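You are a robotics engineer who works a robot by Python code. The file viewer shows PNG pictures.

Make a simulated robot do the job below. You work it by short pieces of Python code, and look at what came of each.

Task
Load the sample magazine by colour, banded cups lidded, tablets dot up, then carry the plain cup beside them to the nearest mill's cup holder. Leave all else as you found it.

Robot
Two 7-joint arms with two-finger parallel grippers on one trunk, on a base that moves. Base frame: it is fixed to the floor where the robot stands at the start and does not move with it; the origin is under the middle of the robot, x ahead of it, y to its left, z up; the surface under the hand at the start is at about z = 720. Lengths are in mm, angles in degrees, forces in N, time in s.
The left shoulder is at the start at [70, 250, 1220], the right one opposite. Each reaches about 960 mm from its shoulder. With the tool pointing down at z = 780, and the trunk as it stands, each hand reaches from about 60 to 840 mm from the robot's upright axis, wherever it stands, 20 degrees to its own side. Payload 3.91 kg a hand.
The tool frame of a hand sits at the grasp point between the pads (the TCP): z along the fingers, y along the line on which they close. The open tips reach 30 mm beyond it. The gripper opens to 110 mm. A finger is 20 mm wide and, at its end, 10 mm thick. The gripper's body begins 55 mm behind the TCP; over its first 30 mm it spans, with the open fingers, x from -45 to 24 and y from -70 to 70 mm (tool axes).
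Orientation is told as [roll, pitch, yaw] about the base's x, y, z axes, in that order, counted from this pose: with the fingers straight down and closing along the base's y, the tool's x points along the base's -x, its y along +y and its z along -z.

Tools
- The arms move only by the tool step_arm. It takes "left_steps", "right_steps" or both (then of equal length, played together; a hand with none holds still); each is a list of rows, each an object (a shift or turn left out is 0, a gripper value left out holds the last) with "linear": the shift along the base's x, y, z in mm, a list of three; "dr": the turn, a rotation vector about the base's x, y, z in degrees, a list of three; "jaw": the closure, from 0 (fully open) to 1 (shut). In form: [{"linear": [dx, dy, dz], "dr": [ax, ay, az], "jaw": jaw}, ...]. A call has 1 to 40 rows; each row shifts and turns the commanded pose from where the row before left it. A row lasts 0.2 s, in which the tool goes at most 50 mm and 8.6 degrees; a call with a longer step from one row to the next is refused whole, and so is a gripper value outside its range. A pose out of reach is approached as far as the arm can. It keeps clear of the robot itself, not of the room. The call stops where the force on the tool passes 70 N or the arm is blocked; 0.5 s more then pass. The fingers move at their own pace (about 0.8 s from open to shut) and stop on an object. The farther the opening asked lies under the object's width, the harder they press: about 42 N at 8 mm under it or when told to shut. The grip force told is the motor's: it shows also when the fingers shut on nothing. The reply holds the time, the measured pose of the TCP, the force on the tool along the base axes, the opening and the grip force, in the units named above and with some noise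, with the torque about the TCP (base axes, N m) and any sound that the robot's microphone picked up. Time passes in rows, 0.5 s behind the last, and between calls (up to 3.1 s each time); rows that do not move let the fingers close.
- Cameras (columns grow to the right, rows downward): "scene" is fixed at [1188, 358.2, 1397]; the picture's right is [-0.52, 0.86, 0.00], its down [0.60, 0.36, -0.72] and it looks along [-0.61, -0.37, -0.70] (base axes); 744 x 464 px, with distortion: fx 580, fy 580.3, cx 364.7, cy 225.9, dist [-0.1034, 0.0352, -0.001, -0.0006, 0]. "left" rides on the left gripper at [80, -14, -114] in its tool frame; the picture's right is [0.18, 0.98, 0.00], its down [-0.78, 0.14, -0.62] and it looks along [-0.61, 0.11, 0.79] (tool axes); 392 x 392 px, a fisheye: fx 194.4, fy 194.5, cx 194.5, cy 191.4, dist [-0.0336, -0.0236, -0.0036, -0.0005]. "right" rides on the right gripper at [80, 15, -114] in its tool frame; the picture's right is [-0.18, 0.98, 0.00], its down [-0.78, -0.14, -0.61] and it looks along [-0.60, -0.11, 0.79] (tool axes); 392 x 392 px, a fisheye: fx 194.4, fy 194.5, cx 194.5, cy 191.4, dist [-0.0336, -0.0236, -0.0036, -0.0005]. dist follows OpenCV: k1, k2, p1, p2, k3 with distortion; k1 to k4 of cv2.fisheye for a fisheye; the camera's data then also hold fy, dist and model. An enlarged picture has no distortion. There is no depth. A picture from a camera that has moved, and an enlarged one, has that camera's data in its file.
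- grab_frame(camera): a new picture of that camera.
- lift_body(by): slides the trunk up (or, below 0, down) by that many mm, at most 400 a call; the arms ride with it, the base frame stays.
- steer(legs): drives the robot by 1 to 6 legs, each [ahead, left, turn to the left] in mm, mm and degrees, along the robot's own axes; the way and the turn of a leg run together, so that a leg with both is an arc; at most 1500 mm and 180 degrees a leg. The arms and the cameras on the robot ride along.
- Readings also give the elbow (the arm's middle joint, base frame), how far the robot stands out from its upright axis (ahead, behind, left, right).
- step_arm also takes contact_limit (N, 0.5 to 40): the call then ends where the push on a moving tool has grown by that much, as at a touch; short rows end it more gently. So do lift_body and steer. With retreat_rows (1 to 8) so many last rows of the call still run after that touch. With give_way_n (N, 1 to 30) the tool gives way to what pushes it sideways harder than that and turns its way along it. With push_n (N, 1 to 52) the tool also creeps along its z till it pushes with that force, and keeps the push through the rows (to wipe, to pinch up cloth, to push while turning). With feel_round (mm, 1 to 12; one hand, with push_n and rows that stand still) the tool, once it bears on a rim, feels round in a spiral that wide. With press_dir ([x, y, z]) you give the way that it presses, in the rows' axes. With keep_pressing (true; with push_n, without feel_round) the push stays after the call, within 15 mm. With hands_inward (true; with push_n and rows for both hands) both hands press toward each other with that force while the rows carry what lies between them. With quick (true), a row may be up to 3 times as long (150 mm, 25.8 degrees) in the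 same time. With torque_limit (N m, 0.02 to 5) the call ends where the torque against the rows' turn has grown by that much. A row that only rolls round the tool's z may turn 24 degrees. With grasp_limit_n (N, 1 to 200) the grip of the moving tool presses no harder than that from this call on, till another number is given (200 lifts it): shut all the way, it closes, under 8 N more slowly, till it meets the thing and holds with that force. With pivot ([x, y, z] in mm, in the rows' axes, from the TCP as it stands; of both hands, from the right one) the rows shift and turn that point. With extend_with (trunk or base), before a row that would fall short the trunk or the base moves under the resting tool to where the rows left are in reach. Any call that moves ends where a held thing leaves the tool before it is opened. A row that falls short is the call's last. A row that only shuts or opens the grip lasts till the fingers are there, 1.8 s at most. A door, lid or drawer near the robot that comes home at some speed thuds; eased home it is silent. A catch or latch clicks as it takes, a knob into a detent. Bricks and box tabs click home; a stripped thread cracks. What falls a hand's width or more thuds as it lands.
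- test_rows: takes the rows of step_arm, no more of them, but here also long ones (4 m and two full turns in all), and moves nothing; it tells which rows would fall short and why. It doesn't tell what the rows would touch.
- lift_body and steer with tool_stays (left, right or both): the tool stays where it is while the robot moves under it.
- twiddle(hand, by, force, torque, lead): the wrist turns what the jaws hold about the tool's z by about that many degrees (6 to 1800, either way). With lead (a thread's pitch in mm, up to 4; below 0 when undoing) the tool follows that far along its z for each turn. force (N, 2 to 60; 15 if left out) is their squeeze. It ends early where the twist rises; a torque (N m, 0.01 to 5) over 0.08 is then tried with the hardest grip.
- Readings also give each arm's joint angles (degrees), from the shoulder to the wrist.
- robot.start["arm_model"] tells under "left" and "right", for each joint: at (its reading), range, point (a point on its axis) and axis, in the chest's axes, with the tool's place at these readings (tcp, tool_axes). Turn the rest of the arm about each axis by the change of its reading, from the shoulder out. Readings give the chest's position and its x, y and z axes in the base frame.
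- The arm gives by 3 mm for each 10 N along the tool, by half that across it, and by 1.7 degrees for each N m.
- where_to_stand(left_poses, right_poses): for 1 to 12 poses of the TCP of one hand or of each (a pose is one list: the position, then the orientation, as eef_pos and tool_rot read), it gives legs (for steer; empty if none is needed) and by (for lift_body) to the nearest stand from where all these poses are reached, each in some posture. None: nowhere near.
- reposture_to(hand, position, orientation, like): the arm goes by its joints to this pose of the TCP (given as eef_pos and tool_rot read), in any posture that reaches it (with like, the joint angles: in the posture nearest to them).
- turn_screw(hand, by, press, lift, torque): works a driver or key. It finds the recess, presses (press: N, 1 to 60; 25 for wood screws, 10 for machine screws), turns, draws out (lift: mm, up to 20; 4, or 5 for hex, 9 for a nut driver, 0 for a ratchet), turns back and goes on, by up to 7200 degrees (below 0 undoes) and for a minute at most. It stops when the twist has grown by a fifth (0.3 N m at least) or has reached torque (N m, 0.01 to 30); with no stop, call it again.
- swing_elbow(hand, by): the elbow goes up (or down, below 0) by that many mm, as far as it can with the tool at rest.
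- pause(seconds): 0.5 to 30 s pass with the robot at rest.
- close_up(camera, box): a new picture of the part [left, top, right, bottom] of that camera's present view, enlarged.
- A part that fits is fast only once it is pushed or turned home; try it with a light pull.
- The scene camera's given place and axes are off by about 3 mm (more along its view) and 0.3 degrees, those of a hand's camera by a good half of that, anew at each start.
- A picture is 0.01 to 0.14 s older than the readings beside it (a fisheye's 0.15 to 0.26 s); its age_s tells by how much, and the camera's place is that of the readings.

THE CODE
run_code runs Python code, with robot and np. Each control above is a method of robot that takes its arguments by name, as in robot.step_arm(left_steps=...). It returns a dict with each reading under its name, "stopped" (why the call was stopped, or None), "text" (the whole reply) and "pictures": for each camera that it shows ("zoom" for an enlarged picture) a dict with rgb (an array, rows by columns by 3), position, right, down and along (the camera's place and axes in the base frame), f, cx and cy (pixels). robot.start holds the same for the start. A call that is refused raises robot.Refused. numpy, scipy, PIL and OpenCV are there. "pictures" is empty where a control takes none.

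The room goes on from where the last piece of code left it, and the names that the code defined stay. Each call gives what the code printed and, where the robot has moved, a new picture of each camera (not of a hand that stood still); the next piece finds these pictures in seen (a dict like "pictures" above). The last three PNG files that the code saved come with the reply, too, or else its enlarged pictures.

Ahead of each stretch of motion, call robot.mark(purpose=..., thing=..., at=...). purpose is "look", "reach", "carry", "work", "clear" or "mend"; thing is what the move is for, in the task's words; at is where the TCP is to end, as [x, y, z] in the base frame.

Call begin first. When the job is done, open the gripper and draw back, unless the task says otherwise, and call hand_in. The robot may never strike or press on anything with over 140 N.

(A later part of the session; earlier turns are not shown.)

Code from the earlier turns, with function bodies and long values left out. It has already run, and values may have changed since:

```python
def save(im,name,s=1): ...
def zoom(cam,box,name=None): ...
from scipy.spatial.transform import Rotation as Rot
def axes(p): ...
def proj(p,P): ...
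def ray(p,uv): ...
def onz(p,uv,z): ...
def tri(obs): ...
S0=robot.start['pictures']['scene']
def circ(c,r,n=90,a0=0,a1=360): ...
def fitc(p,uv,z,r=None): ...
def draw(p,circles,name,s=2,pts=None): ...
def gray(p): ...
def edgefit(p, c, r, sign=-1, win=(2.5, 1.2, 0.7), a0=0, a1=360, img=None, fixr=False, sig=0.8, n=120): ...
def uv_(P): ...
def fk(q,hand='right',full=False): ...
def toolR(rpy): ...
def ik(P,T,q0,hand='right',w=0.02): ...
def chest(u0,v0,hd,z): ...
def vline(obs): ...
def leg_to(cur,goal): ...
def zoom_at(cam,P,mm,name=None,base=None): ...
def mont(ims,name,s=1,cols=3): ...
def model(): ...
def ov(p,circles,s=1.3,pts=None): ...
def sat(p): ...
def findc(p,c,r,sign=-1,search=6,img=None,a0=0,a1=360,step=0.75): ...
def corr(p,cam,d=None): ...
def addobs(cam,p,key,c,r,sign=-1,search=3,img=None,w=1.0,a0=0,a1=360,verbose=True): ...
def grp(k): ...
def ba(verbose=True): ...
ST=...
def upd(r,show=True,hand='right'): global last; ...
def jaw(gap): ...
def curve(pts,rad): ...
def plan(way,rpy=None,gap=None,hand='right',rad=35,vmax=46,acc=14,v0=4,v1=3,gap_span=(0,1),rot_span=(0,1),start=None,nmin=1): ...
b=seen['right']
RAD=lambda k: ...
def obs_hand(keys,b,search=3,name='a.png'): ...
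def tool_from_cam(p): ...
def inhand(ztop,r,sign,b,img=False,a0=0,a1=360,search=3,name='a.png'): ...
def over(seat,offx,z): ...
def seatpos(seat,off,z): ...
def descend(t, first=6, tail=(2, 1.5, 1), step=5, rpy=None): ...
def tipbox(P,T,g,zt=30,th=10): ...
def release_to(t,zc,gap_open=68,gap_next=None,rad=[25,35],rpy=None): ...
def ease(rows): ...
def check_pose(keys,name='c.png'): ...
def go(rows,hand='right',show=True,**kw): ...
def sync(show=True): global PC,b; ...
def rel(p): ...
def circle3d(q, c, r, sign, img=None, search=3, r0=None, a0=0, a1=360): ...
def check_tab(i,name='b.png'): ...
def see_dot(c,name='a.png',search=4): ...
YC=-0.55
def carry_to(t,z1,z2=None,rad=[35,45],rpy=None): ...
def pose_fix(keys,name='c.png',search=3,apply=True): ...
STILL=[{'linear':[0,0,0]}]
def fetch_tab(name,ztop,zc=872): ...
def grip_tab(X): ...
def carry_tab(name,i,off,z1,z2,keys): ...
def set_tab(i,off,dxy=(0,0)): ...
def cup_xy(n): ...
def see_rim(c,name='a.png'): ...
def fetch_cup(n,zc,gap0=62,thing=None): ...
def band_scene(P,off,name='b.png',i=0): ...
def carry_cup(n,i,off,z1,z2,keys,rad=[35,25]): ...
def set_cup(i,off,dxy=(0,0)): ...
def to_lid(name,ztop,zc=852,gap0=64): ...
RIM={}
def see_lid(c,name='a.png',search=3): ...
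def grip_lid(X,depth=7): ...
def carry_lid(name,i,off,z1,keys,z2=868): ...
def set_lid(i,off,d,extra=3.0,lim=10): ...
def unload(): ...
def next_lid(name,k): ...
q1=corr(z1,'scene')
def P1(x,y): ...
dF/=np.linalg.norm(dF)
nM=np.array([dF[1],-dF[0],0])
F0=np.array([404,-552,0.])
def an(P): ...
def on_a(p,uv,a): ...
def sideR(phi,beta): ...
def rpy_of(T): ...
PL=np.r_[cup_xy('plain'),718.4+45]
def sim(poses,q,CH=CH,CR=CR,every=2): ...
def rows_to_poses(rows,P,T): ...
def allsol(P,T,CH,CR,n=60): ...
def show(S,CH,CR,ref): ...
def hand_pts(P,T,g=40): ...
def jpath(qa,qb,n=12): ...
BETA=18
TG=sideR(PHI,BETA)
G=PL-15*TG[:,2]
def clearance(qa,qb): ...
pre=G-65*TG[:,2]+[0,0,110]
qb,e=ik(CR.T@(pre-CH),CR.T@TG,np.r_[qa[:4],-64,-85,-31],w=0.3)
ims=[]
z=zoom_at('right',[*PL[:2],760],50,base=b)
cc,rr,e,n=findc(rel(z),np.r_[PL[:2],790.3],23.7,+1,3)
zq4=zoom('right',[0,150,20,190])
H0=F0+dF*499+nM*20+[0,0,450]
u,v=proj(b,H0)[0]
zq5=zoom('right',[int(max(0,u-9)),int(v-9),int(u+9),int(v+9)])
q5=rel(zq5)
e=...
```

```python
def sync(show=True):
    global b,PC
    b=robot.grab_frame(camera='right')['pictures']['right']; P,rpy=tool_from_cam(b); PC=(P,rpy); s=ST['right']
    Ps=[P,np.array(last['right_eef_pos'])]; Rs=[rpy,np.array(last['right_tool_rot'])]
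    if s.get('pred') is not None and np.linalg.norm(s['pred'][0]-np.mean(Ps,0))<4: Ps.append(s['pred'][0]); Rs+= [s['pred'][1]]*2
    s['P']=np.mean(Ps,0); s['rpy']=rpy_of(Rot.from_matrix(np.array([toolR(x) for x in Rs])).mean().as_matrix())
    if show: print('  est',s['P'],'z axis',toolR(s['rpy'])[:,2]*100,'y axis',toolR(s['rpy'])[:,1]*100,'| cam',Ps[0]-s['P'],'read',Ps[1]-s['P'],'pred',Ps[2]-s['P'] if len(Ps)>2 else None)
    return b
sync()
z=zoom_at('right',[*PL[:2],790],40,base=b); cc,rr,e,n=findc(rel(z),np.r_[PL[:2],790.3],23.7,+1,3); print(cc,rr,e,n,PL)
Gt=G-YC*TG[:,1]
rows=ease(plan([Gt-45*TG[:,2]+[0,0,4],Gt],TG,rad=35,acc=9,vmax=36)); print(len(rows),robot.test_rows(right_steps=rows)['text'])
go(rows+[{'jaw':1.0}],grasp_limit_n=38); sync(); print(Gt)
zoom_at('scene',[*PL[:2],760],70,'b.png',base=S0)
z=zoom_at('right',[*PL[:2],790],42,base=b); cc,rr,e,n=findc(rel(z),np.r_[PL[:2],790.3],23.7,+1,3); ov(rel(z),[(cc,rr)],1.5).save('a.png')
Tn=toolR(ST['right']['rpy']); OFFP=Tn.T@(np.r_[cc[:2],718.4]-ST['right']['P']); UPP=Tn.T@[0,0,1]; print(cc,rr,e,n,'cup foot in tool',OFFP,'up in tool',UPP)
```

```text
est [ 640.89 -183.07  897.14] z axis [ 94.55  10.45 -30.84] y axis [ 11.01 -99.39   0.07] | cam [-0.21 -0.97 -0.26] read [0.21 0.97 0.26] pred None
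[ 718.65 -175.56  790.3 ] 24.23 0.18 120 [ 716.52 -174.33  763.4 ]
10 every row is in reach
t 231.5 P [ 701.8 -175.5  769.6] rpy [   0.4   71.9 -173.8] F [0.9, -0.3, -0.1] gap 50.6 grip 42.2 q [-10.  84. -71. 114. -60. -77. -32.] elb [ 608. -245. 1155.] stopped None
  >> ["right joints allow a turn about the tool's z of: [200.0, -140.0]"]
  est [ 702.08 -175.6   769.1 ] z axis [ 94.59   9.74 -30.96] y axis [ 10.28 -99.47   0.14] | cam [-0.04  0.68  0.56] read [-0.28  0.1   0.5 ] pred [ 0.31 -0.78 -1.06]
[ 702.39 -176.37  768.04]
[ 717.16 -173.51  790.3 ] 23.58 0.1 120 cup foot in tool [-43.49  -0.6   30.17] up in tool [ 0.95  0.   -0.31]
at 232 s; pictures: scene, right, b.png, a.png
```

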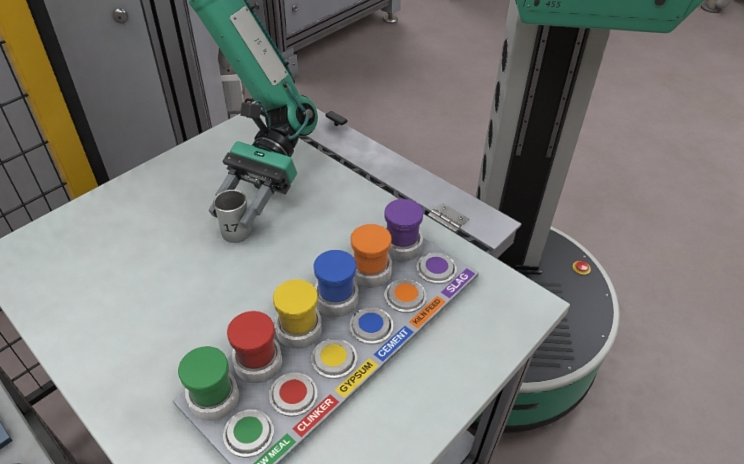

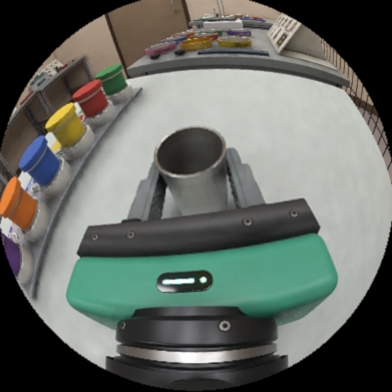

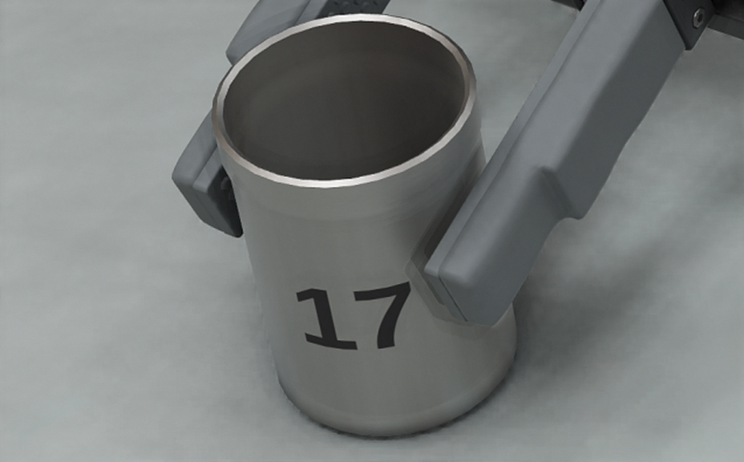

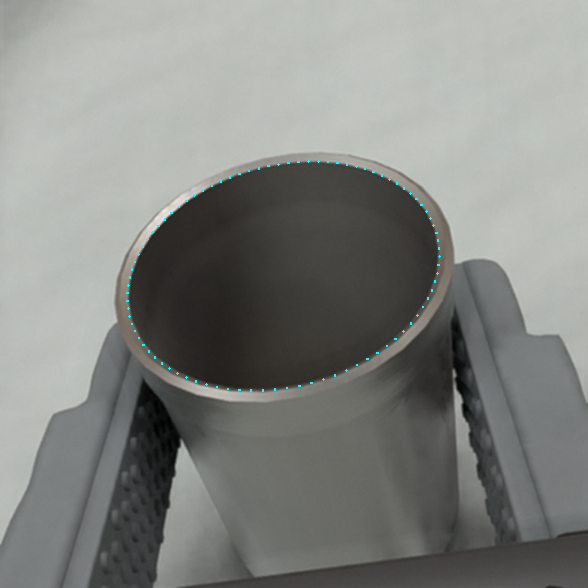

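```python
cur=np.array(last['robot x, y, heading']); print(cur)
goal=np.array([-300,-135,-30.]); leg=leg_to(cur,goal); print(leg)
def arc(cur,leg,f):
    th=np.radians(leg[2]*f); k=1 if abs(th)<1e-6 else np.sin(th/2)/(th/2)
    d=Rot.from_euler('z',np.radians(cur[2])+th/2).apply([leg[0]*f*k,leg[1]*f*k,0]); return np.array([cur[0]+d[0],cur[1]+d[1],cur[2]+leg[2]*f])
def ride(P,a,b_): return Rot.from_euler('z',b_[2]-a[2],degrees=True).apply(np.array(P)-[a[0],a[1],0])+[b_[0],b_[1],0]
cupc=ST['right']['P']+Tn@OFFP
for f in np.linspace(0,1,9):
    c_=arc(cur,leg,f); print(np.round(c_),'cup a,n',np.round(an(ride(cupc,cur,c_))[0,:2]),'elbow a,n',np.round(an(ride(last['right_elbow'],cur,c_))[0,:2]),'L hand uv',np.round(uv_(ride(last['left_eef_pos'],cur,c_))[0,:2]),'L elbow',np.round(uv_(ride(last['left_elbow'],cur,c_))[0,:2]),'base u,n',np.round(uv_(np.r_[c_[:2],0])[0,0]),np.round(an(np.r_[c_[:2],0])[0,1]))
TM=sideR(-50.6,BETA); o=np.array([goal[0],goal[1],1218-300.]); Rc=Rot.from_euler('z',goal[2],degrees=True).as_matrix()
P0=ride(ST['right']['P'],cur,goal)+[0,0,76-300]
poses=[(P0+(F0+dF*499+nM*170+[0,0,465]-P0)*f,TM) for f in np.linspace(0,1,6)]+[(F0+dF*499+nM*n_+[0,0,460],TM) for n_ in (120,70,23)]
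q=np.array(last['right_joint angles'])
for P_,T_ in poses:
    q,e=ik(Rc.T@(P_-o),Rc.T@T_,q,w=0.3); pts=fk(q,full=True)[2]@Rc.T+o; print(np.round(an(P_)[0]),np.round(q),round(e,1),'elbow',np.round(an(pts[3])[0]))
```

```text
[204.3 186.5  26.1]
[-513.3290878104108, -352.38221605641894, -56.1]
[204. 186.  26.] cup a,n [-482.   94.] elbow a,n [-226.   55.] L hand uv [345. 686.] L elbow [  5. 737.] base u,n 161.0 697.0
[162. 121.  19.] cup a,n [-333.   54.] elbow a,n [-74.  47.] L hand uv [372. 588.] L elbow [ 41. 679.] base u,n 133.0 674.0
[112.  62.  12.] cup a,n [-180.   33.] elbow a,n [78. 57.] L hand uv [387. 487.] L elbow [ 70. 618.] base u,n 97.0 659.0
[55.  9.  5.] cup a,n [-26.  31.] elbow a,n [227.  86.] L hand uv [390. 384.] L elbow [ 90. 554.] base u,n 52.0 655.0
[ -8. -37.  -2.] cup a,n [127.  47.] elbow a,n [372. 133.] L hand uv [380. 283.] L elbow [103. 487.] base u,n 0.0 659.0
[-76. -75.  -9.] cup a,n [277.  83.] elbow a,n [510. 198.] L hand uv [357. 183.] L elbow [108. 420.] base u,n -58.0 673.0
[-148. -104.  -16.] cup a,n [422. 136.] elbow a,n [639. 279.] L hand uv [323.  87.] L elbow [104. 352.] base u,n -123.0 696.0
[-223. -124.  -23.] cup a,n [559. 206.] elbow a,n [757. 374.] L hand uv [277.  -5.] L elbow [ 92. 285.] base u,n -192.0 729.0
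[-300. -135.  -30.] cup a,n [687. 293.] elbow a,n [862. 484.] L hand uv [220. -90.] L elbow [ 73. 221.] base u,n -265.0 769.0
[687. 308. 545.] [-10.  95. -71. 125. -57. -79. -32.] 0.4 elbow [862. 470. 930.]
[650. 281. 529.] [ -7.  89. -68. 124. -53. -75. -39.] 0.4 elbow [863. 474. 891.]
[612. 253. 513.] [ -2.  82. -65. 122. -50. -72. -47.] 0.4 elbow [857. 475. 847.]
[574. 225. 497.] [  2.  76. -64. 118. -46. -70. -54.] 0.3 elbow [844. 472. 802.]
[537. 198. 481.] [  6.  69. -63. 114. -44. -68. -60.] 0.3 elbow [823. 465. 758.]
[499. 170. 465.] [ 11.  62. -63. 110. -42. -67. -65.] 0.3 elbow [796. 454. 720.]
[499. 120. 460.] [ 15.  60. -62. 103. -39. -61. -66.] 0.2 elbow [783. 440. 712.]
[499.  70. 460.] [ 19.  58. -61.  96. -36. -56. -67.] 0.2 elbow [768. 424. 706.]
[499.  23. 460.] [ 24.  55. -61.  89. -35. -50. -69.] 0.3 elbow [751. 407. 700.]
at 232 s; pictures: none, as the robot has not moved
```

```python
for mid in ([-110,150,16],[-130,130,12]):
    mid=np.array(mid,float); l1=leg_to(cur,mid); l2=leg_to(mid,goal); print(np.round(l1),np.round(l2))
    for s_,l_ in ((cur,l1),(mid,l2)):
        for f in np.linspace(0.25,1,4):
            c_=arc(s_,l_,f); print('  ',np.round(c_),'cup a,n',np.round(an(ride(cupc,cur,c_))[0,:2]),'cup uv',np.round(uv_(ride(cupc,cur,c_))[0,:2]),'elbow a,n',np.round(an(ride(last['right_elbow'],cur,c_))[0,:2]),'L hand uv',np.round(uv_(ride(last['left_eef_pos'],cur,c_))[0,:2]),'L elbow xy',np.round(ride(last['left_elbow'],cur,c_)[:2]))
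Sn=robot.grab_frame(camera='scene')['pictures']['scene']
print('floor seen by scene camera',[np.round(onz(Sn,uv,0)[0,:2]) for uv in ((743,0),(743,200),(743,463),(560,0),(420,0),(712,12))])
zf=zoom('scene',[600,0,744,140],'a.png')
```

```text
[-307.   79.  -10.] [-158. -314.  -46.]
   [126. 172.  24.] cup a,n [-386.  125.] cup uv [653. -76.] elbow a,n [-128.   98.] L hand uv [292. 648.] L elbow xy [104. 707.]
   [ 48. 161.  21.] cup a,n [-292.  161.] cup uv [ 566. -128.] elbow a,n [-33. 145.] L hand uv [237. 611.] L elbow xy [ 49. 697.]
   [-31. 154.  19.] cup a,n [-199.  201.] cup uv [ 477. -175.] elbow a,n [ 60. 196.] L hand uv [181. 577.] L elbow xy [ -6. 689.]
   [-110.  150.   16.] cup a,n [-108.  245.] cup uv [ 386. -219.] elbow a,n [151. 251.] L hand uv [123. 546.] L elbow xy [-62. 683.]
   [-135.   66.    4.] cup a,n [ 91. 196.] cup uv [ 300. -404.] elbow a,n [343. 254.] L hand uv [195. 398.] L elbow xy [ 19. 578.]
   [-176.  -12.   -7.] cup a,n [294. 188.] cup uv [ 179. -569.] elbow a,n [531. 295.] L hand uv [236. 238.] L elbow xy [ 77. 460.]
   [-232.  -80.  -18.] cup a,n [496. 221.] cup uv [  28. -706.] elbow a,n [706. 373.] L hand uv [245.  73.] L elbow xy [110. 332.]
   [-300. -135.  -30.] cup a,n [687. 293.] cup uv [-148. -810.] elbow a,n [862. 484.] L hand uv [220. -90.] L elbow xy [117. 201.]
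[-335.   56.  -14.] [-129. -295.  -42.]
   [122. 165.  23.] cup a,n [-367.  120.] cup uv [646. -94.] elbow a,n [-109.   97.] L hand uv [297. 636.] L elbow xy [109. 700.]
   [ 39. 148.  19.] cup a,n [-255.  153.] cup uv [ 549. -162.] elbow a,n [  5. 146.] L hand uv [246. 588.] L elbow xy [ 59. 683.]
   [-45. 136.  16.] cup a,n [-144.  193.] cup uv [ 449. -223.] elbow a,n [115. 201.] L hand uv [193. 544.] L elbow xy [  7. 669.]
   [-130.  130.   12.] cup a,n [-36. 240.] cup uv [ 345. -278.] elbow a,n [222. 264.] L hand uv [137. 503.] L elbow xy [-45. 658.]
   [-153.   53.    2.] cup a,n [145. 203.] cup uv [ 261. -443.] elbow a,n [395. 274.] L hand uv [198. 363.] L elbow xy [ 27. 557.]
   [-190.  -18.   -9.] cup a,n [330. 199.] cup uv [ 148. -590.] elbow a,n [563. 315.] L hand uv [233. 214.] L elbow xy [ 78. 444.]
   [-240.  -82.  -20.] cup a,n [513. 230.] cup uv [  10. -713.] elbow a,n [720. 386.] L hand uv [241.  62.] L elbow xy [109. 324.]
   [-300. -135.  -30.] cup a,n [687. 293.] cup uv [-148. -810.] elbow a,n [862. 484.] L hand uv [220. -90.] L elbow xy [117. 201.]
floor seen by scene camera [array([-3020.,   598.]), array([-902.,  766.]), array([200., 879.]), array([-2316.,  -390.]), array([-1848., -1098.]), array([-2694.,   445.])]
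at 232 s; pictures: a.png
```

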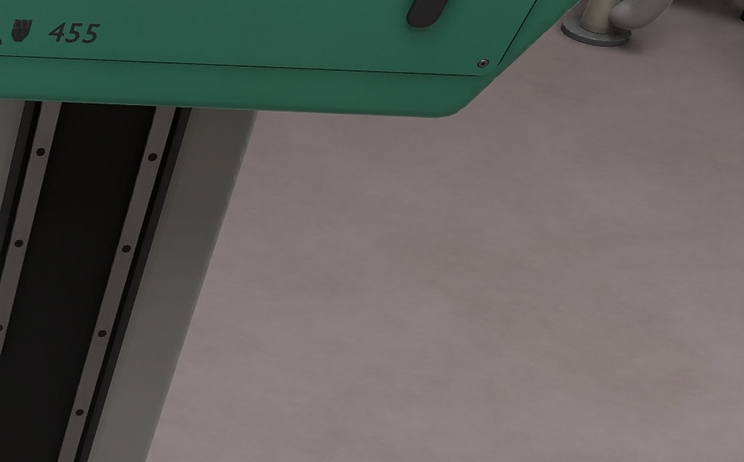

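```python
HT=F0+dF*499+nM*23+[0,0,455]
robot.mark(purpose='carry',thing='plain cup',at=[float(x) for x in HT])
P=ST['right']['P']
go(plan([P+[0,0,25],P+[-15,0,76]],Tn,rad=20,acc=10))
mid=np.array([-110,150,16.]); cur=np.array(last['robot x, y, heading'])
r=upd(robot.steer(legs=[leg_to(cur,mid),leg_to(mid,goal)])); ST['right']['pred']=None; print(r['robot x, y, heading'],r['left_eef_pos']); sync();
```

```text
t 232.9 P [ 687.  -176.3  842.9] rpy [   0.1   71.9 -174.2] F [0.8, -0.4, -1.5] gap 50.6 grip 42.2 q [-12.  94. -72. 126. -59. -81. -32.] elb [ 620. -242. 1232.] stopped None
  >> ["right joints allow a turn about the tool's z of: [200.0, -140.0]"]
t 237.5 P [-320.8 -729.7  842.9] rpy [  0.   71.8 129.8] F [0.0, -0.6, -2.0] gap 50.6 grip 41.8 q [-12.  94. -72. 126. -59. -81. -32.] elb [-387. -826. 1228.] stopped None
[-295.9, -125.6, -29.9] [205.8, -127.6, 888.0]
  est [-321.69 -729.85  842.91] z axis [ 60.68 -73.03 -31.38] y axis [-76.9  -63.92   0.04] | cam [-0.89 -0.15  0.01] read [ 0.89  0.15 -0.01] pred None
at 237 s; pictures: scene, right, left
```

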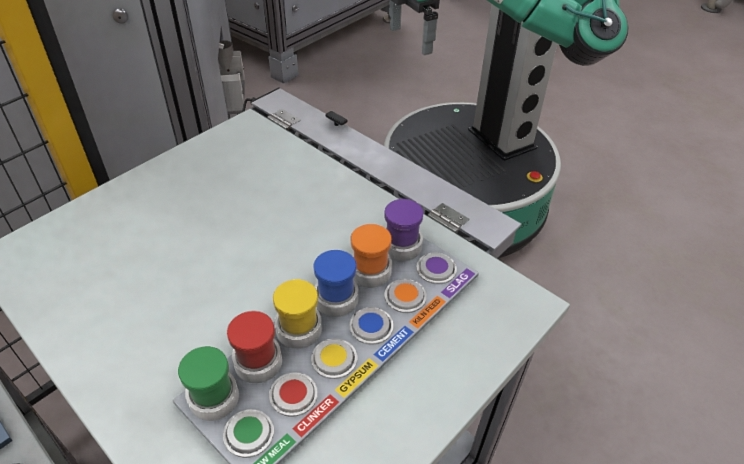

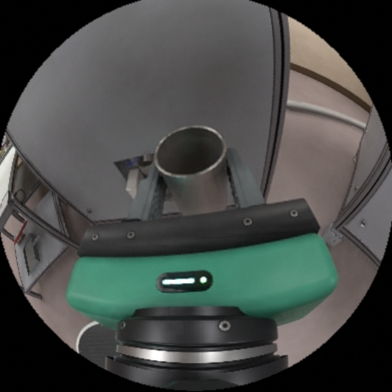

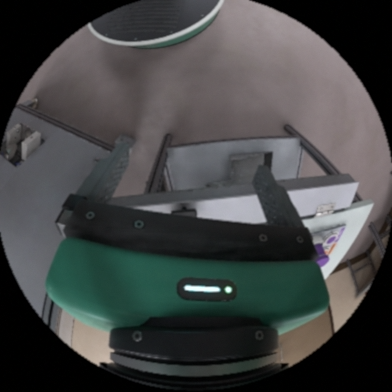

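```python
lf=seen['left']; u,v=proj(lf,H0)[0]; print(u,v)
zL=zoom('left',[0,118,52,170]); save(zL['rgb'],'a.png',2.5); print(zL['f'],zL['cx'],zL['cy'])
zR=zoom('right',[105,148,160,203]); save(zR['rgb'],'b.png',2.5)
zR2=zoom('right',[60,0,380,300]); save(zR2['rgb'],'c.png',2.5)
```

```text
21.868792839815967 138.61040740801235
195.8 419.6 419.6
at 237 s; pictures: a.png, b.png, c.png
```

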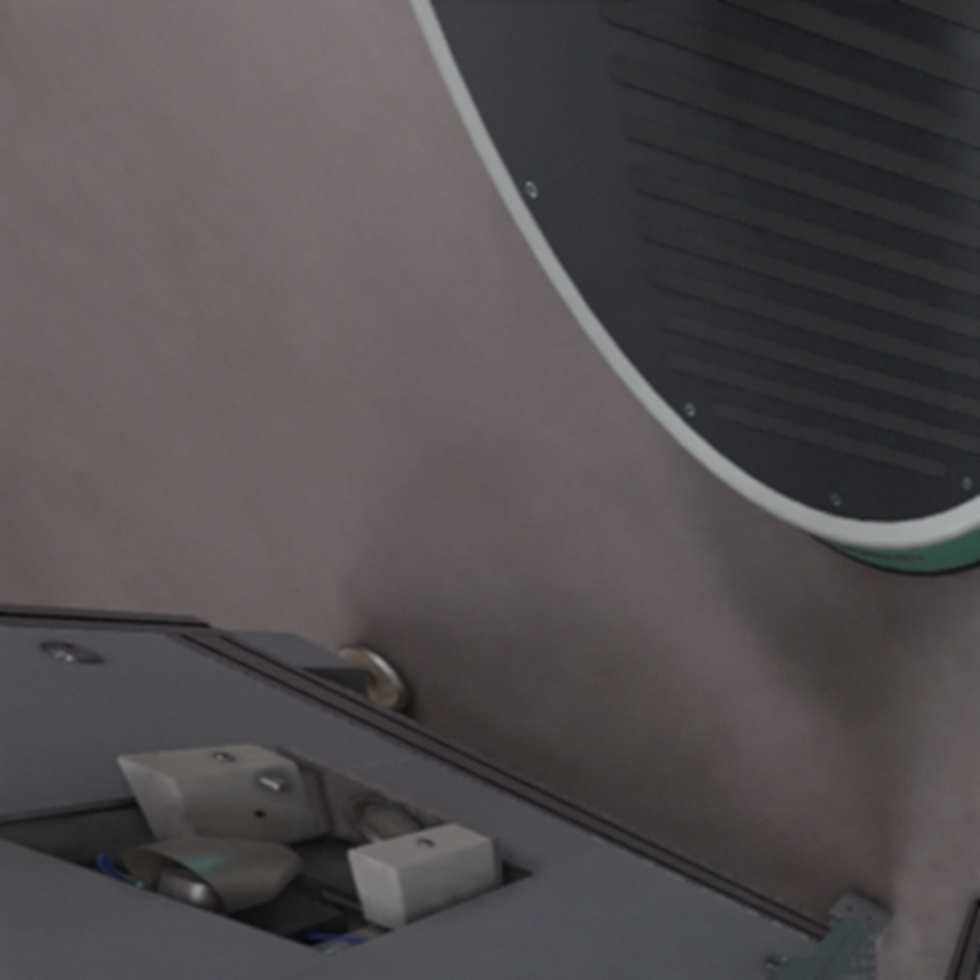

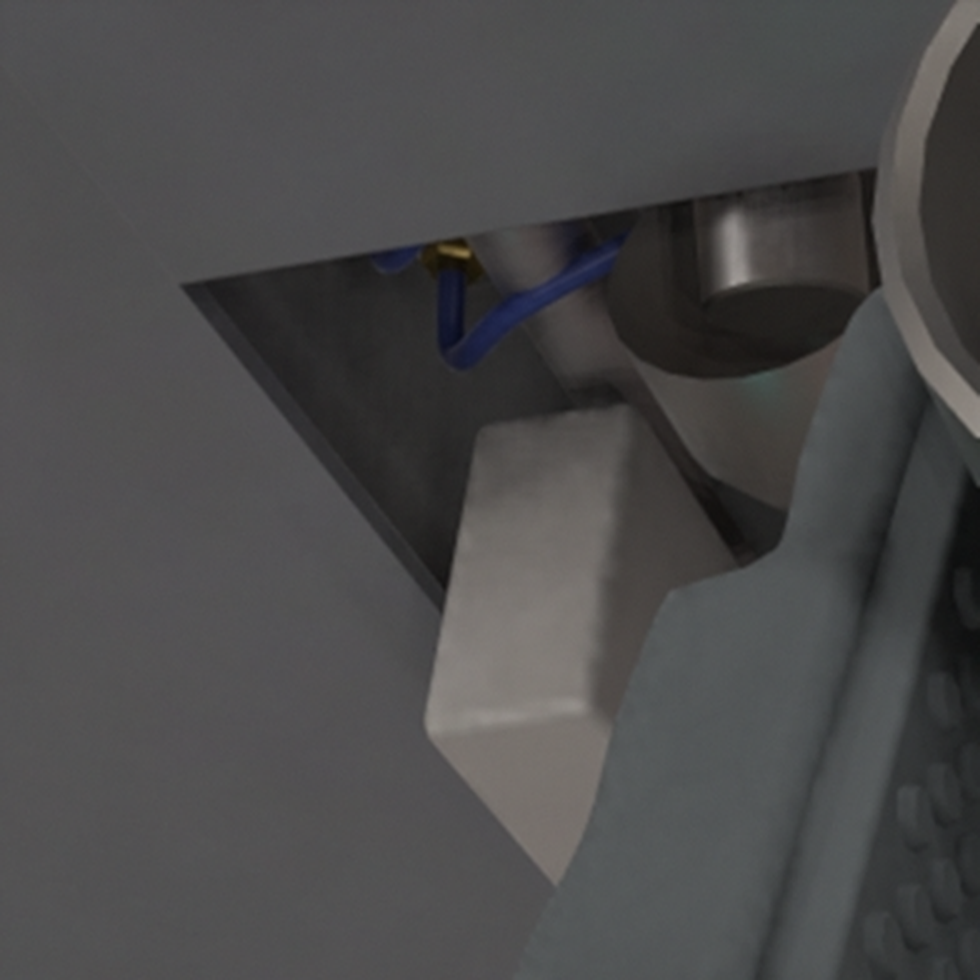

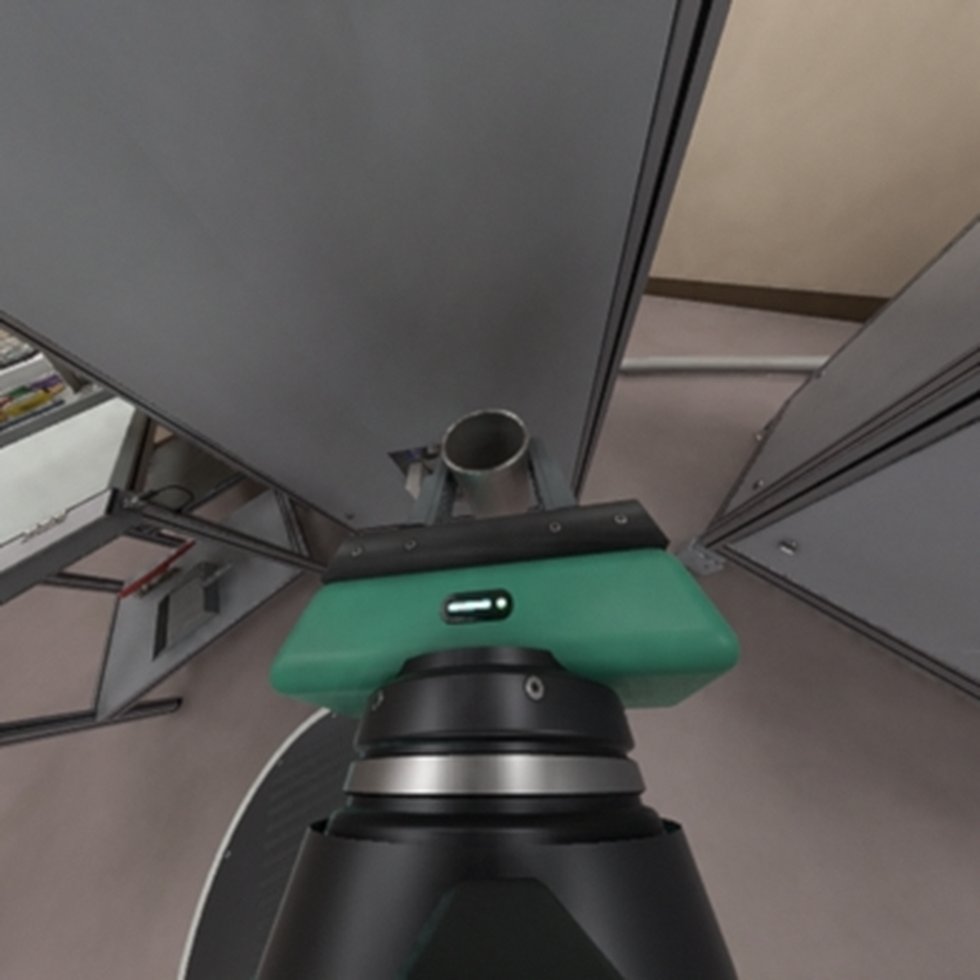

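```python
zL2=zoom('left',[10,128,36,154]); save(zL2['rgb'],'a.png',3); print(zL2['f'],zL2['cx'],zL2['cy'])
qR=rel(zR)
print('recess top-left',[an(x)[0] if i==0 else x for i,x in enumerate(tri([(zL,(330/2.5,951/2.5)),(qR,(182/2.5,286/2.5))]))])
print('near cheek top outer front',[an(x)[0] if i==0 else x for i,x in enumerate(tri([(zL,(398/2.5,872/2.5)),(qR,(425/2.5,728/2.5)),(q1,P1(432,652))]))])
print('near cheek top inner front',[an(x)[0] if i==0 else x for i,x in enumerate(tri([(zL,(350/2.5,852/2.5)),(qR,(585/2.5,708/2.5)),(q1,P1(428,573))]))])
print('red',[an(x)[0] if i==0 else x for i,x in enumerate(tri([(zL,(260/2.5,814/2.5)),(q1,P1(288,520))]))])
print('far bottom inner',[an(x)[0] if i==0 else x for i,x in enumerate(tri([(zL,(280/2.5,750/2.5)),(q1,P1(480,650))]))])
```

```text
596.3 1084.7 463.7
recess top-left [array([388.91,   6.9 , 588.24]), [0.3940421632932693, 1.839782345556386]]
near cheek top outer front [array([401.88,  51.68, 501.58]), [1.6254171514140392, 3.3009362341475166, 2.6491464402115694]]
near cheek top inner front [array([437.47,  52.1 , 502.53]), [1.7431326585445086, 5.32292936037507, 2.376817780886496]]
red [array([562.34,   4.25, 451.8 ]), [0.8990450541934732, 2.028388938412717]]
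far bottom inner [array([590.2 ,  46.18, 394.  ]), [0.8876019359540653, 2.0852648908583147]]
at 237 s; pictures: a.png
```

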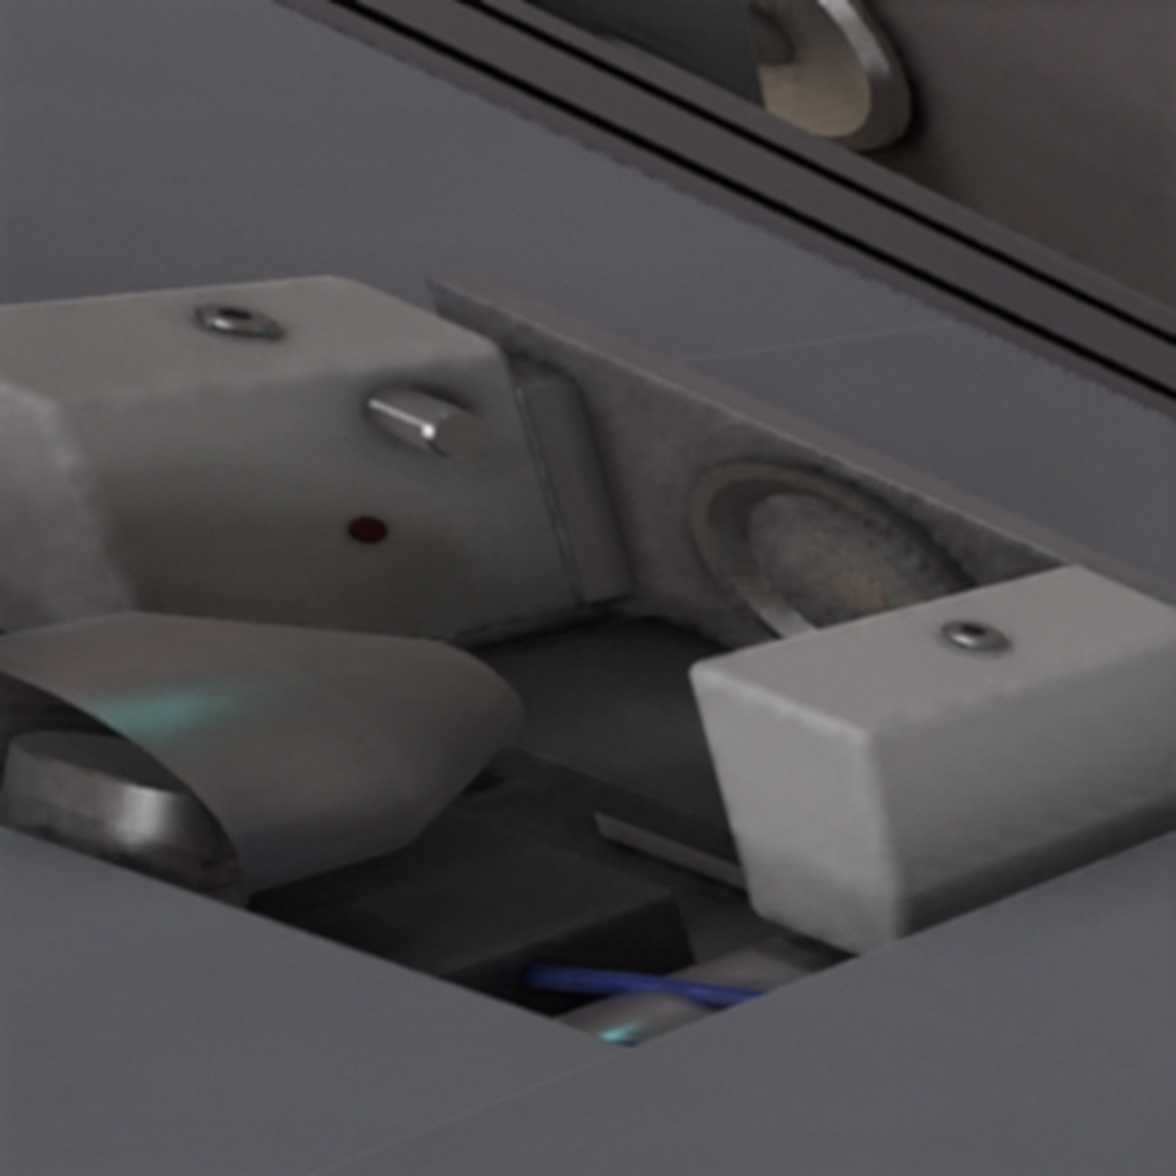

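```python
r=upd(robot.lift_body(by=-300)); ST['right']['pred']=None; print(r['left_eef_pos'],r['left_wrist_force']); sync()
u,v=proj(b,H0)[0]; print(u,v)
zR3=zoom('right',[int(u-42),int(v-48),int(u+42),int(v+36)]); save(zR3['rgb'],'a.png',3)
```

```text
t 241.7 P [-320.8 -729.6  543.8] rpy [  0.2  71.9 129.8] F [-0.1, -0.7, -1.5] gap 50.6 grip 42.2 q [-13.  94. -71. 125. -59. -81. -32.] elb [-386. -826.  931.] stopped None
[206.0, -126.1, 588.7] [-1.0, -1.0, 0.2]
  est [-321.32 -729.83  543.6 ] z axis [ 60.65 -73.16 -31.15] y axis [-76.97 -63.84   0.07] | cam [-0.52 -0.23 -0.2 ] read [0.52 0.23 0.2 ] pred None
121.79351316180166 114.04443609142616
at 242 s; pictures: scene, right, left, a.png
```

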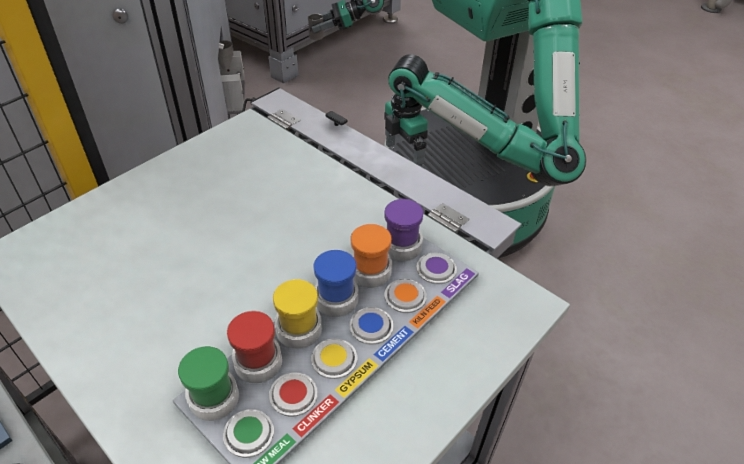

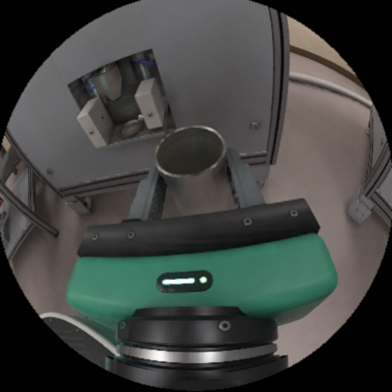

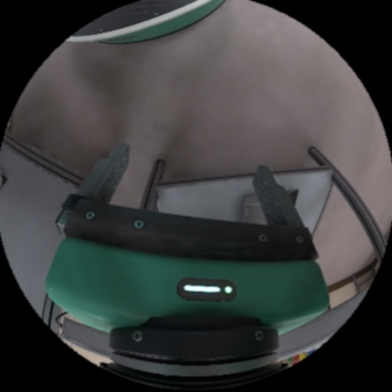

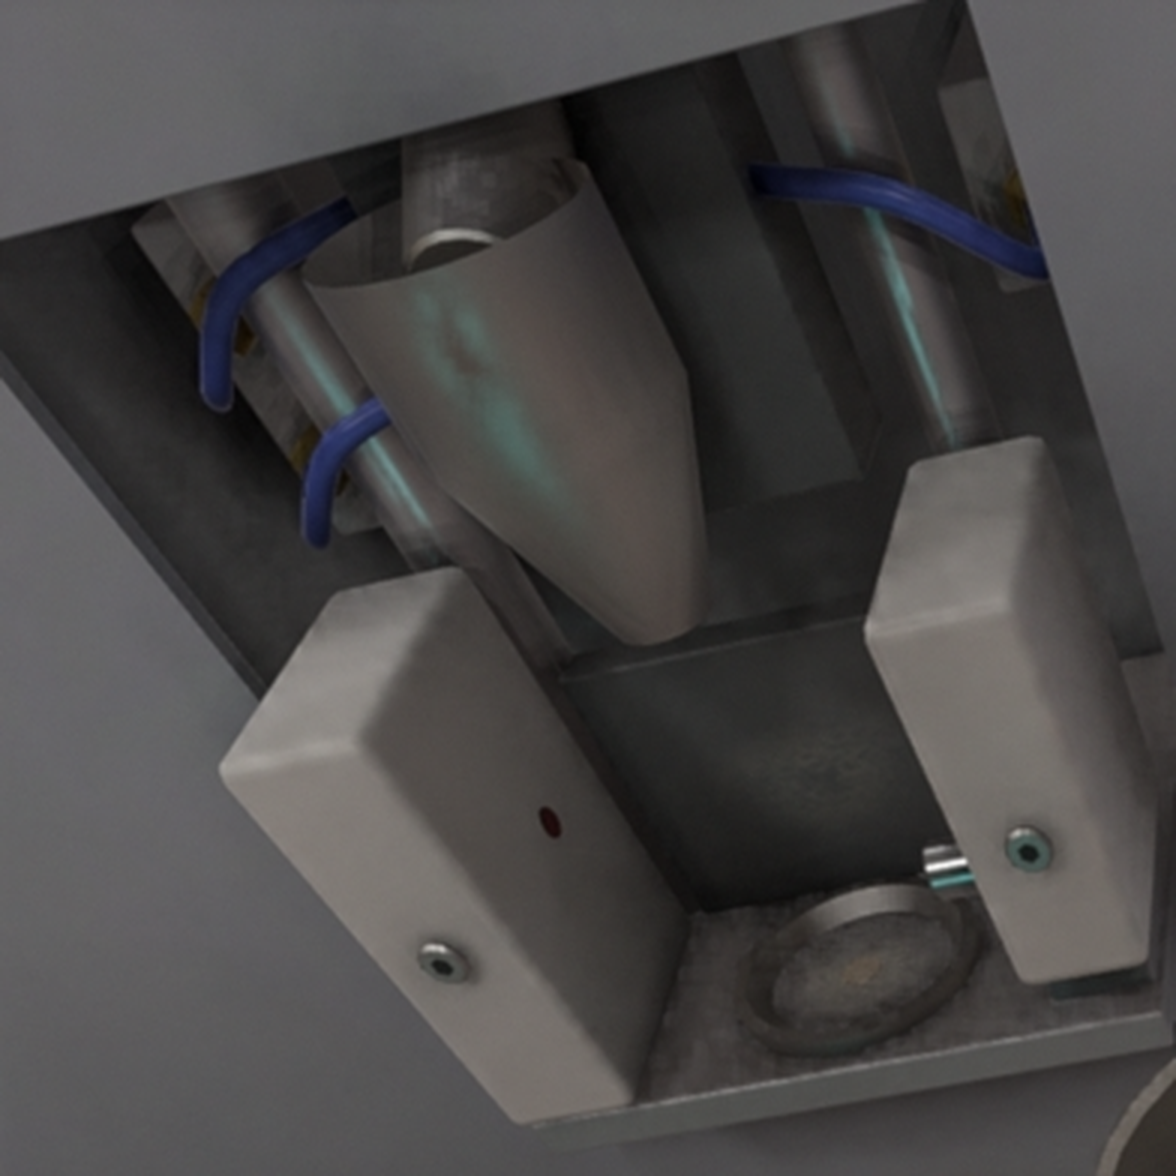

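```python
q3=rel(zR3)
F={'near_screw':((443,963),(972,634),(470,797)),'far_screw':((1029,851),(236,317),(473,492)),'stud_tip':((928,868),(460,436),(421,572)),
'near_top_in':((358,748),(693,668),(428,573)),'near_top_out':((221,770),(868,735),(432,652)),'far_top_in':((866,630),(57,405),(438,343)),'plate_R':((1163,1012),(430,283),(482,652)),
'seat_mid':((862,968),(858,583),None),'far_bot_in':((1027,982),(503,352),None),'near_bot_in':((634,1102),(1080,566),None)}
FT={}
for k,(a_,l_,s_) in F.items():
    o1=[(q3,np.array(a_)/3),(zL2,np.array(l_)/3)]; X,e=tri(o1); out=[k,an(X)[0],np.round(e,1)]
    if s_: X2,e2=tri([o1[0],(q1,P1(*s_))]); out+=['| with scene',an(X2)[0],np.round(e2,1)]
    FT[k]=X; print(*out)
zS=zoom_at('right',FT['seat_mid'],48,base=b); save(zS['rgb'],'a.png',3)
```

```text
near_screw [421.69  57.01 451.43] [2.3 2.1] | with scene [418.66  54.11 448.35] [0.5 0.5]
far_screw [575.57  57.99 451.77] [2.4 2.6] | with scene [573.75  53.39 448.04] [1.  0.9]
stud_tip [543.95  42.09 442.65] [1.8 1.9] | with scene [543.31  39.75 441.54] [2.2 2.1]
near_top_in [438.53  53.57 503.87] [4.  3.8] | with scene [435.98  51.32 501.21] [1.3 1.2]
near_top_out [403.86  52.6  503.34] [1.6 1.4] | with scene [401.33  51.41 500.78] [1.7 1.6]
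far_top_in [558.95  53.14 504.19] [1.5 1.7] | with scene [557.3   51.07 501.51] [1.5 1.2]
plate_R [590.87  50.98 395.62] [2.3 2.5] | with scene [589.49  47.64 391.6 ] [0.6 0.6]
seat_mid [499.54  10.9  397.58] [1. 1.]
far_bot_in [559.35  52.27 412.94] [2.2 2.3]
near_bot_in [438.82  53.2  397.58] [1.  0.9]
at 242 s; pictures: a.png
```

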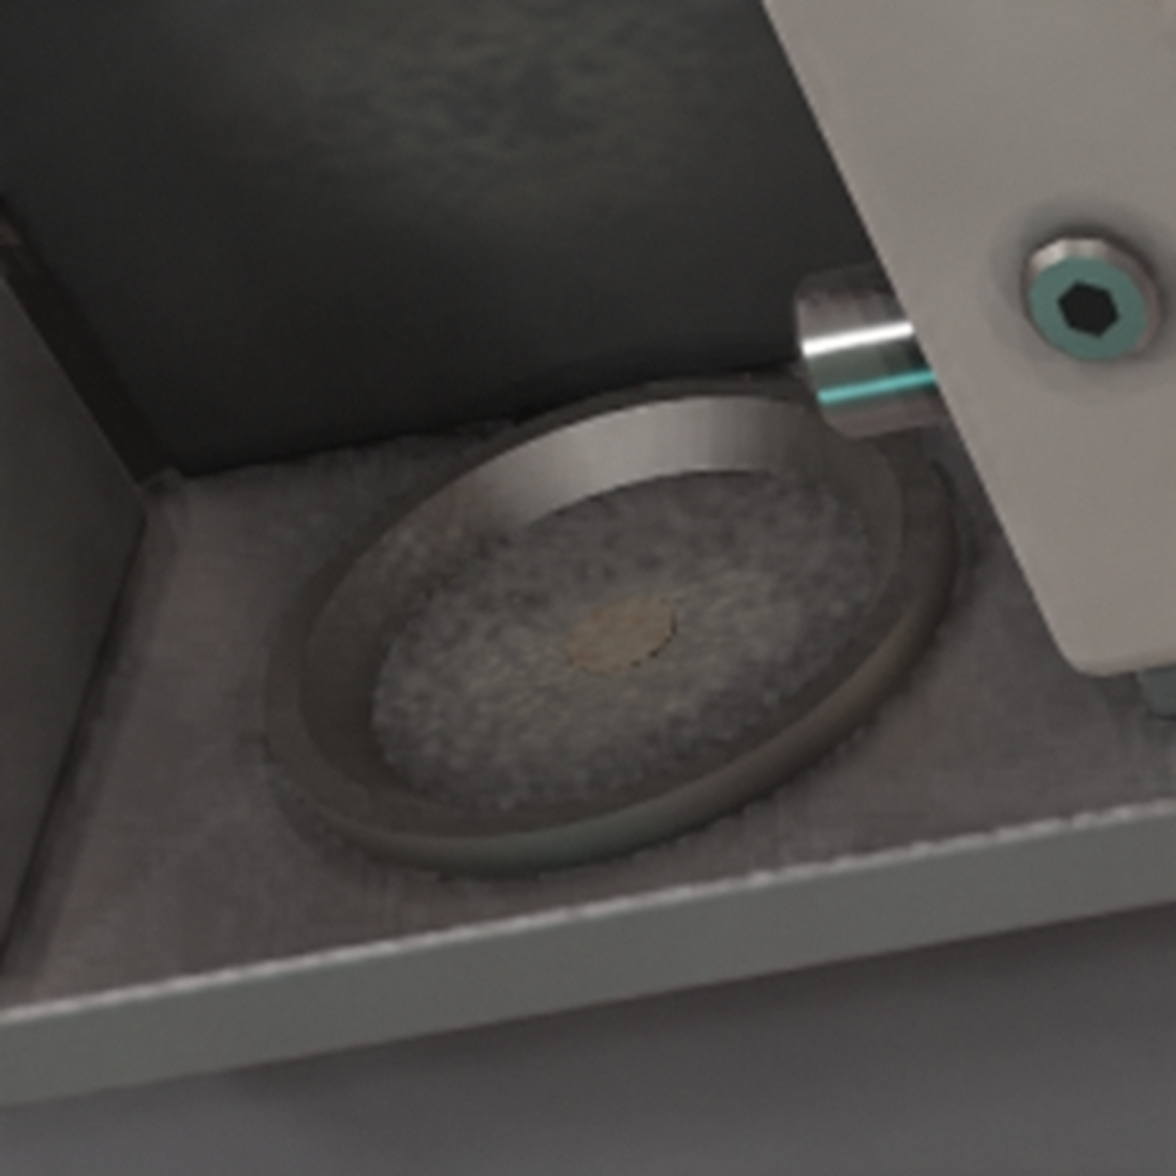

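```python
X,e=tri([(q3,np.array((519,1123))/3),(q1,P1(483,1020))]); print('near bottom outer',an(X),e)
X,e=tri([(q3,np.array((1166,1045))/3),(q1,P1(492,690))]); print('plate lower',an(X),e)
qS=rel(zS)
inner=np.array([(510,528),(600,490),(700,470),(780,473),(862,530),(868,570),(375,700),(400,770),(390,650)])/3
top_in=np.array([(475,470),(560,425),(660,400),(750,396),(820,408),(890,470),(900,520),(300,690),(330,770),(330,605)])/3
outer=np.array([(265,700),(290,625),(380,520),(560,410),(700,377),(780,378),(950,510),(400,840),(500,842),(700,795),(850,700),(300,785)])/3
for z_ in (393,395,397):
    c,e=fitc(qS,inner,z_); print('inner',z_,an(np.r_[c[:2],z_])[0],c[2].round(1),e.round(2))
for z_ in (398,400,402):
    c,e=fitc(qS,top_in,z_); c2,e2=fitc(qS,outer,z_); print('top',z_,an(np.r_[c[:2],z_])[0],c[2].round(1),e.round(2),an(np.r_[c2[:2],z_])[0],c2[2].round(1),e2.round(2))
print('spot',an(onz(qS,(622/3,635/3),395)))
# spout
ft=np.array([(303,265),(340,288),(420,275),(520,235),(585,180),(560,160),(350,222)])/3
for z_ in (570,574,578): c,e=fitc(q3,ft,z_); print('funnel top',z_,an(np.r_[c[:2],z_])[0],c[2].round(1),e.round(2))
fb=np.array([(615,632),(640,644),(670,640),(695,627),(706,610)])/3
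for z_ in (480,485,490,495): c,e=fitc(q3,fb,z_); print('funnel mouth',z_,an(np.r_[c[:2],z_])[0],c[2].round(1),e.round(2))
```

```text
near bottom outer [[400.92  49.95 394.44]] [0.36970092296771745, 0.42151415148091476]
plate lower [[587.15  48.78 381.34]] [0.30467735546694785, 0.3117440074287925]
inner 393 [496.17   5.5  393.  ] 27.2 0.45
inner 395 [497.62   8.54 395.  ] 27.0 0.45
inner 397 [499.07  11.59 397.  ] 26.8 0.45
top 398 [496.4    5.84 398.  ] 32.9 0.69 [497.78   7.34 398.  ] 37.5 0.68
top 400 [497.88   8.95 400.  ] 32.7 0.68 [499.25  10.43 400.  ] 37.2 0.68
top 402 [499.35  12.05 402.  ] 32.4 0.68 [500.71  13.52 402.  ] 36.9 0.67
spot [[497.83   9.11 395.  ]]
funnel top 570 [489.1   -7.36 570.  ] 31.4 1.25
funnel top 574 [498.29  11.83 574.  ] 29.9 1.19
funnel top 578 [507.49  31.02 578.  ] 28.4 1.13
funnel mouth 480 [477.94 -30.08 480.  ] 12.8 1.1
funnel mouth 485 [483.88 -17.7  485.  ] 12.5 1.07
funnel mouth 490 [489.82  -5.31 490.  ] 12.1 1.03
funnel mouth 495 [495.76   7.07 495.  ] 11.7 1.0
at 242 s; pictures: none, as the robot has not moved
```

```python
def M(a,n,z): return F0+dF*a+nM*n+[0,0,z]
TM=sideR(-50.6,18.0); rv=np.cross(TM@UPP,[0,0,1]); TM=Rot.from_rotvec(rv).as_matrix()@TM; print(TM@UPP)
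def cup_in_hand(name='b.png'):
    T=toolR(ST['right']['rpy']); c=ST['right']['P']+T@(OFFP+UPP*71.9); z=zoom_at('right',c,42,base=b); q=rel(z)
    cc,rr,e,n=findc(q,c,23.7,+1,2.25); ov(q,[(cc,rr)],1.5).save(name); print('  rim shift in hand (a,n)',(cc-c)@dF,(cc-c)@nM,rr,e,n,'tilt',np.degrees(T@UPP)[:2])
cup_in_hand()
def tcp_for(foot): return foot-TM@OFFP
t=tcp_for(M(496.8,105,409))
rows=ease(plan([t+nM*60+[0,0,6],t],TM,rad=55,acc=10,vmax=40))+STILL
print(robot.test_rows(right_steps=rows+plan([tcp_for(M(496.8,8,409)),tcp_for(M(496.8,8,394))],start=dict(P=t,rpy=rpy_of(TM))))['text'])
robot.mark(purpose='carry',thing='plain cup',at=[float(x) for x in tcp_for(M(496.8,7.8,394.5))])
go(rows); sync(); print('foot',an(ST['right']['P']+toolR(ST['right']['rpy'])@OFFP),'elbow',an(np.array(last['right_elbow'])))
cup_in_hand()
zR4=zoom('right',[100,40,290,200]); save(zR4['rgb'],'a.png',3)
```

```text
[-0. -0.  1.]
  rim shift in hand (a,n) -0.10063703337145992 0.0737706554362231 23.58 0.09 120 tilt [ 0.04 -0.11]
every row is in reach
t 244.5 P [ -54.1 -773.5  459.6] rpy [  0.3  71.9 129.9] F [-0.1, 0.7, -2.2] gap 50.6 grip 41.8 q [ 12.  61. -59. 103. -40. -60. -66.] elb [-321. -784.  714.] stopped None
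  >> ["right joints allow a turn about the tool's z of: [360.0, -120.0]"]
  est [ -55.06 -774.41  459.15] z axis [ 60.48 -73.32 -31.09] y axis [-77.1  -63.68   0.18] | cam [ 0.58 -0.54 -1.  ] read [0.96 0.91 0.45] pred [-1.54 -0.37  0.55]
foot [[495.35 104.38 408.43]] elbow [[775.28 444.95 714.3 ]]
  rim shift in hand (a,n) -0.12030374188534097 0.044273945493487954 23.66 0.09 108 tilt [ 0.07 -0.04]
at 245 s; pictures: scene, right, b.png, a.png
```

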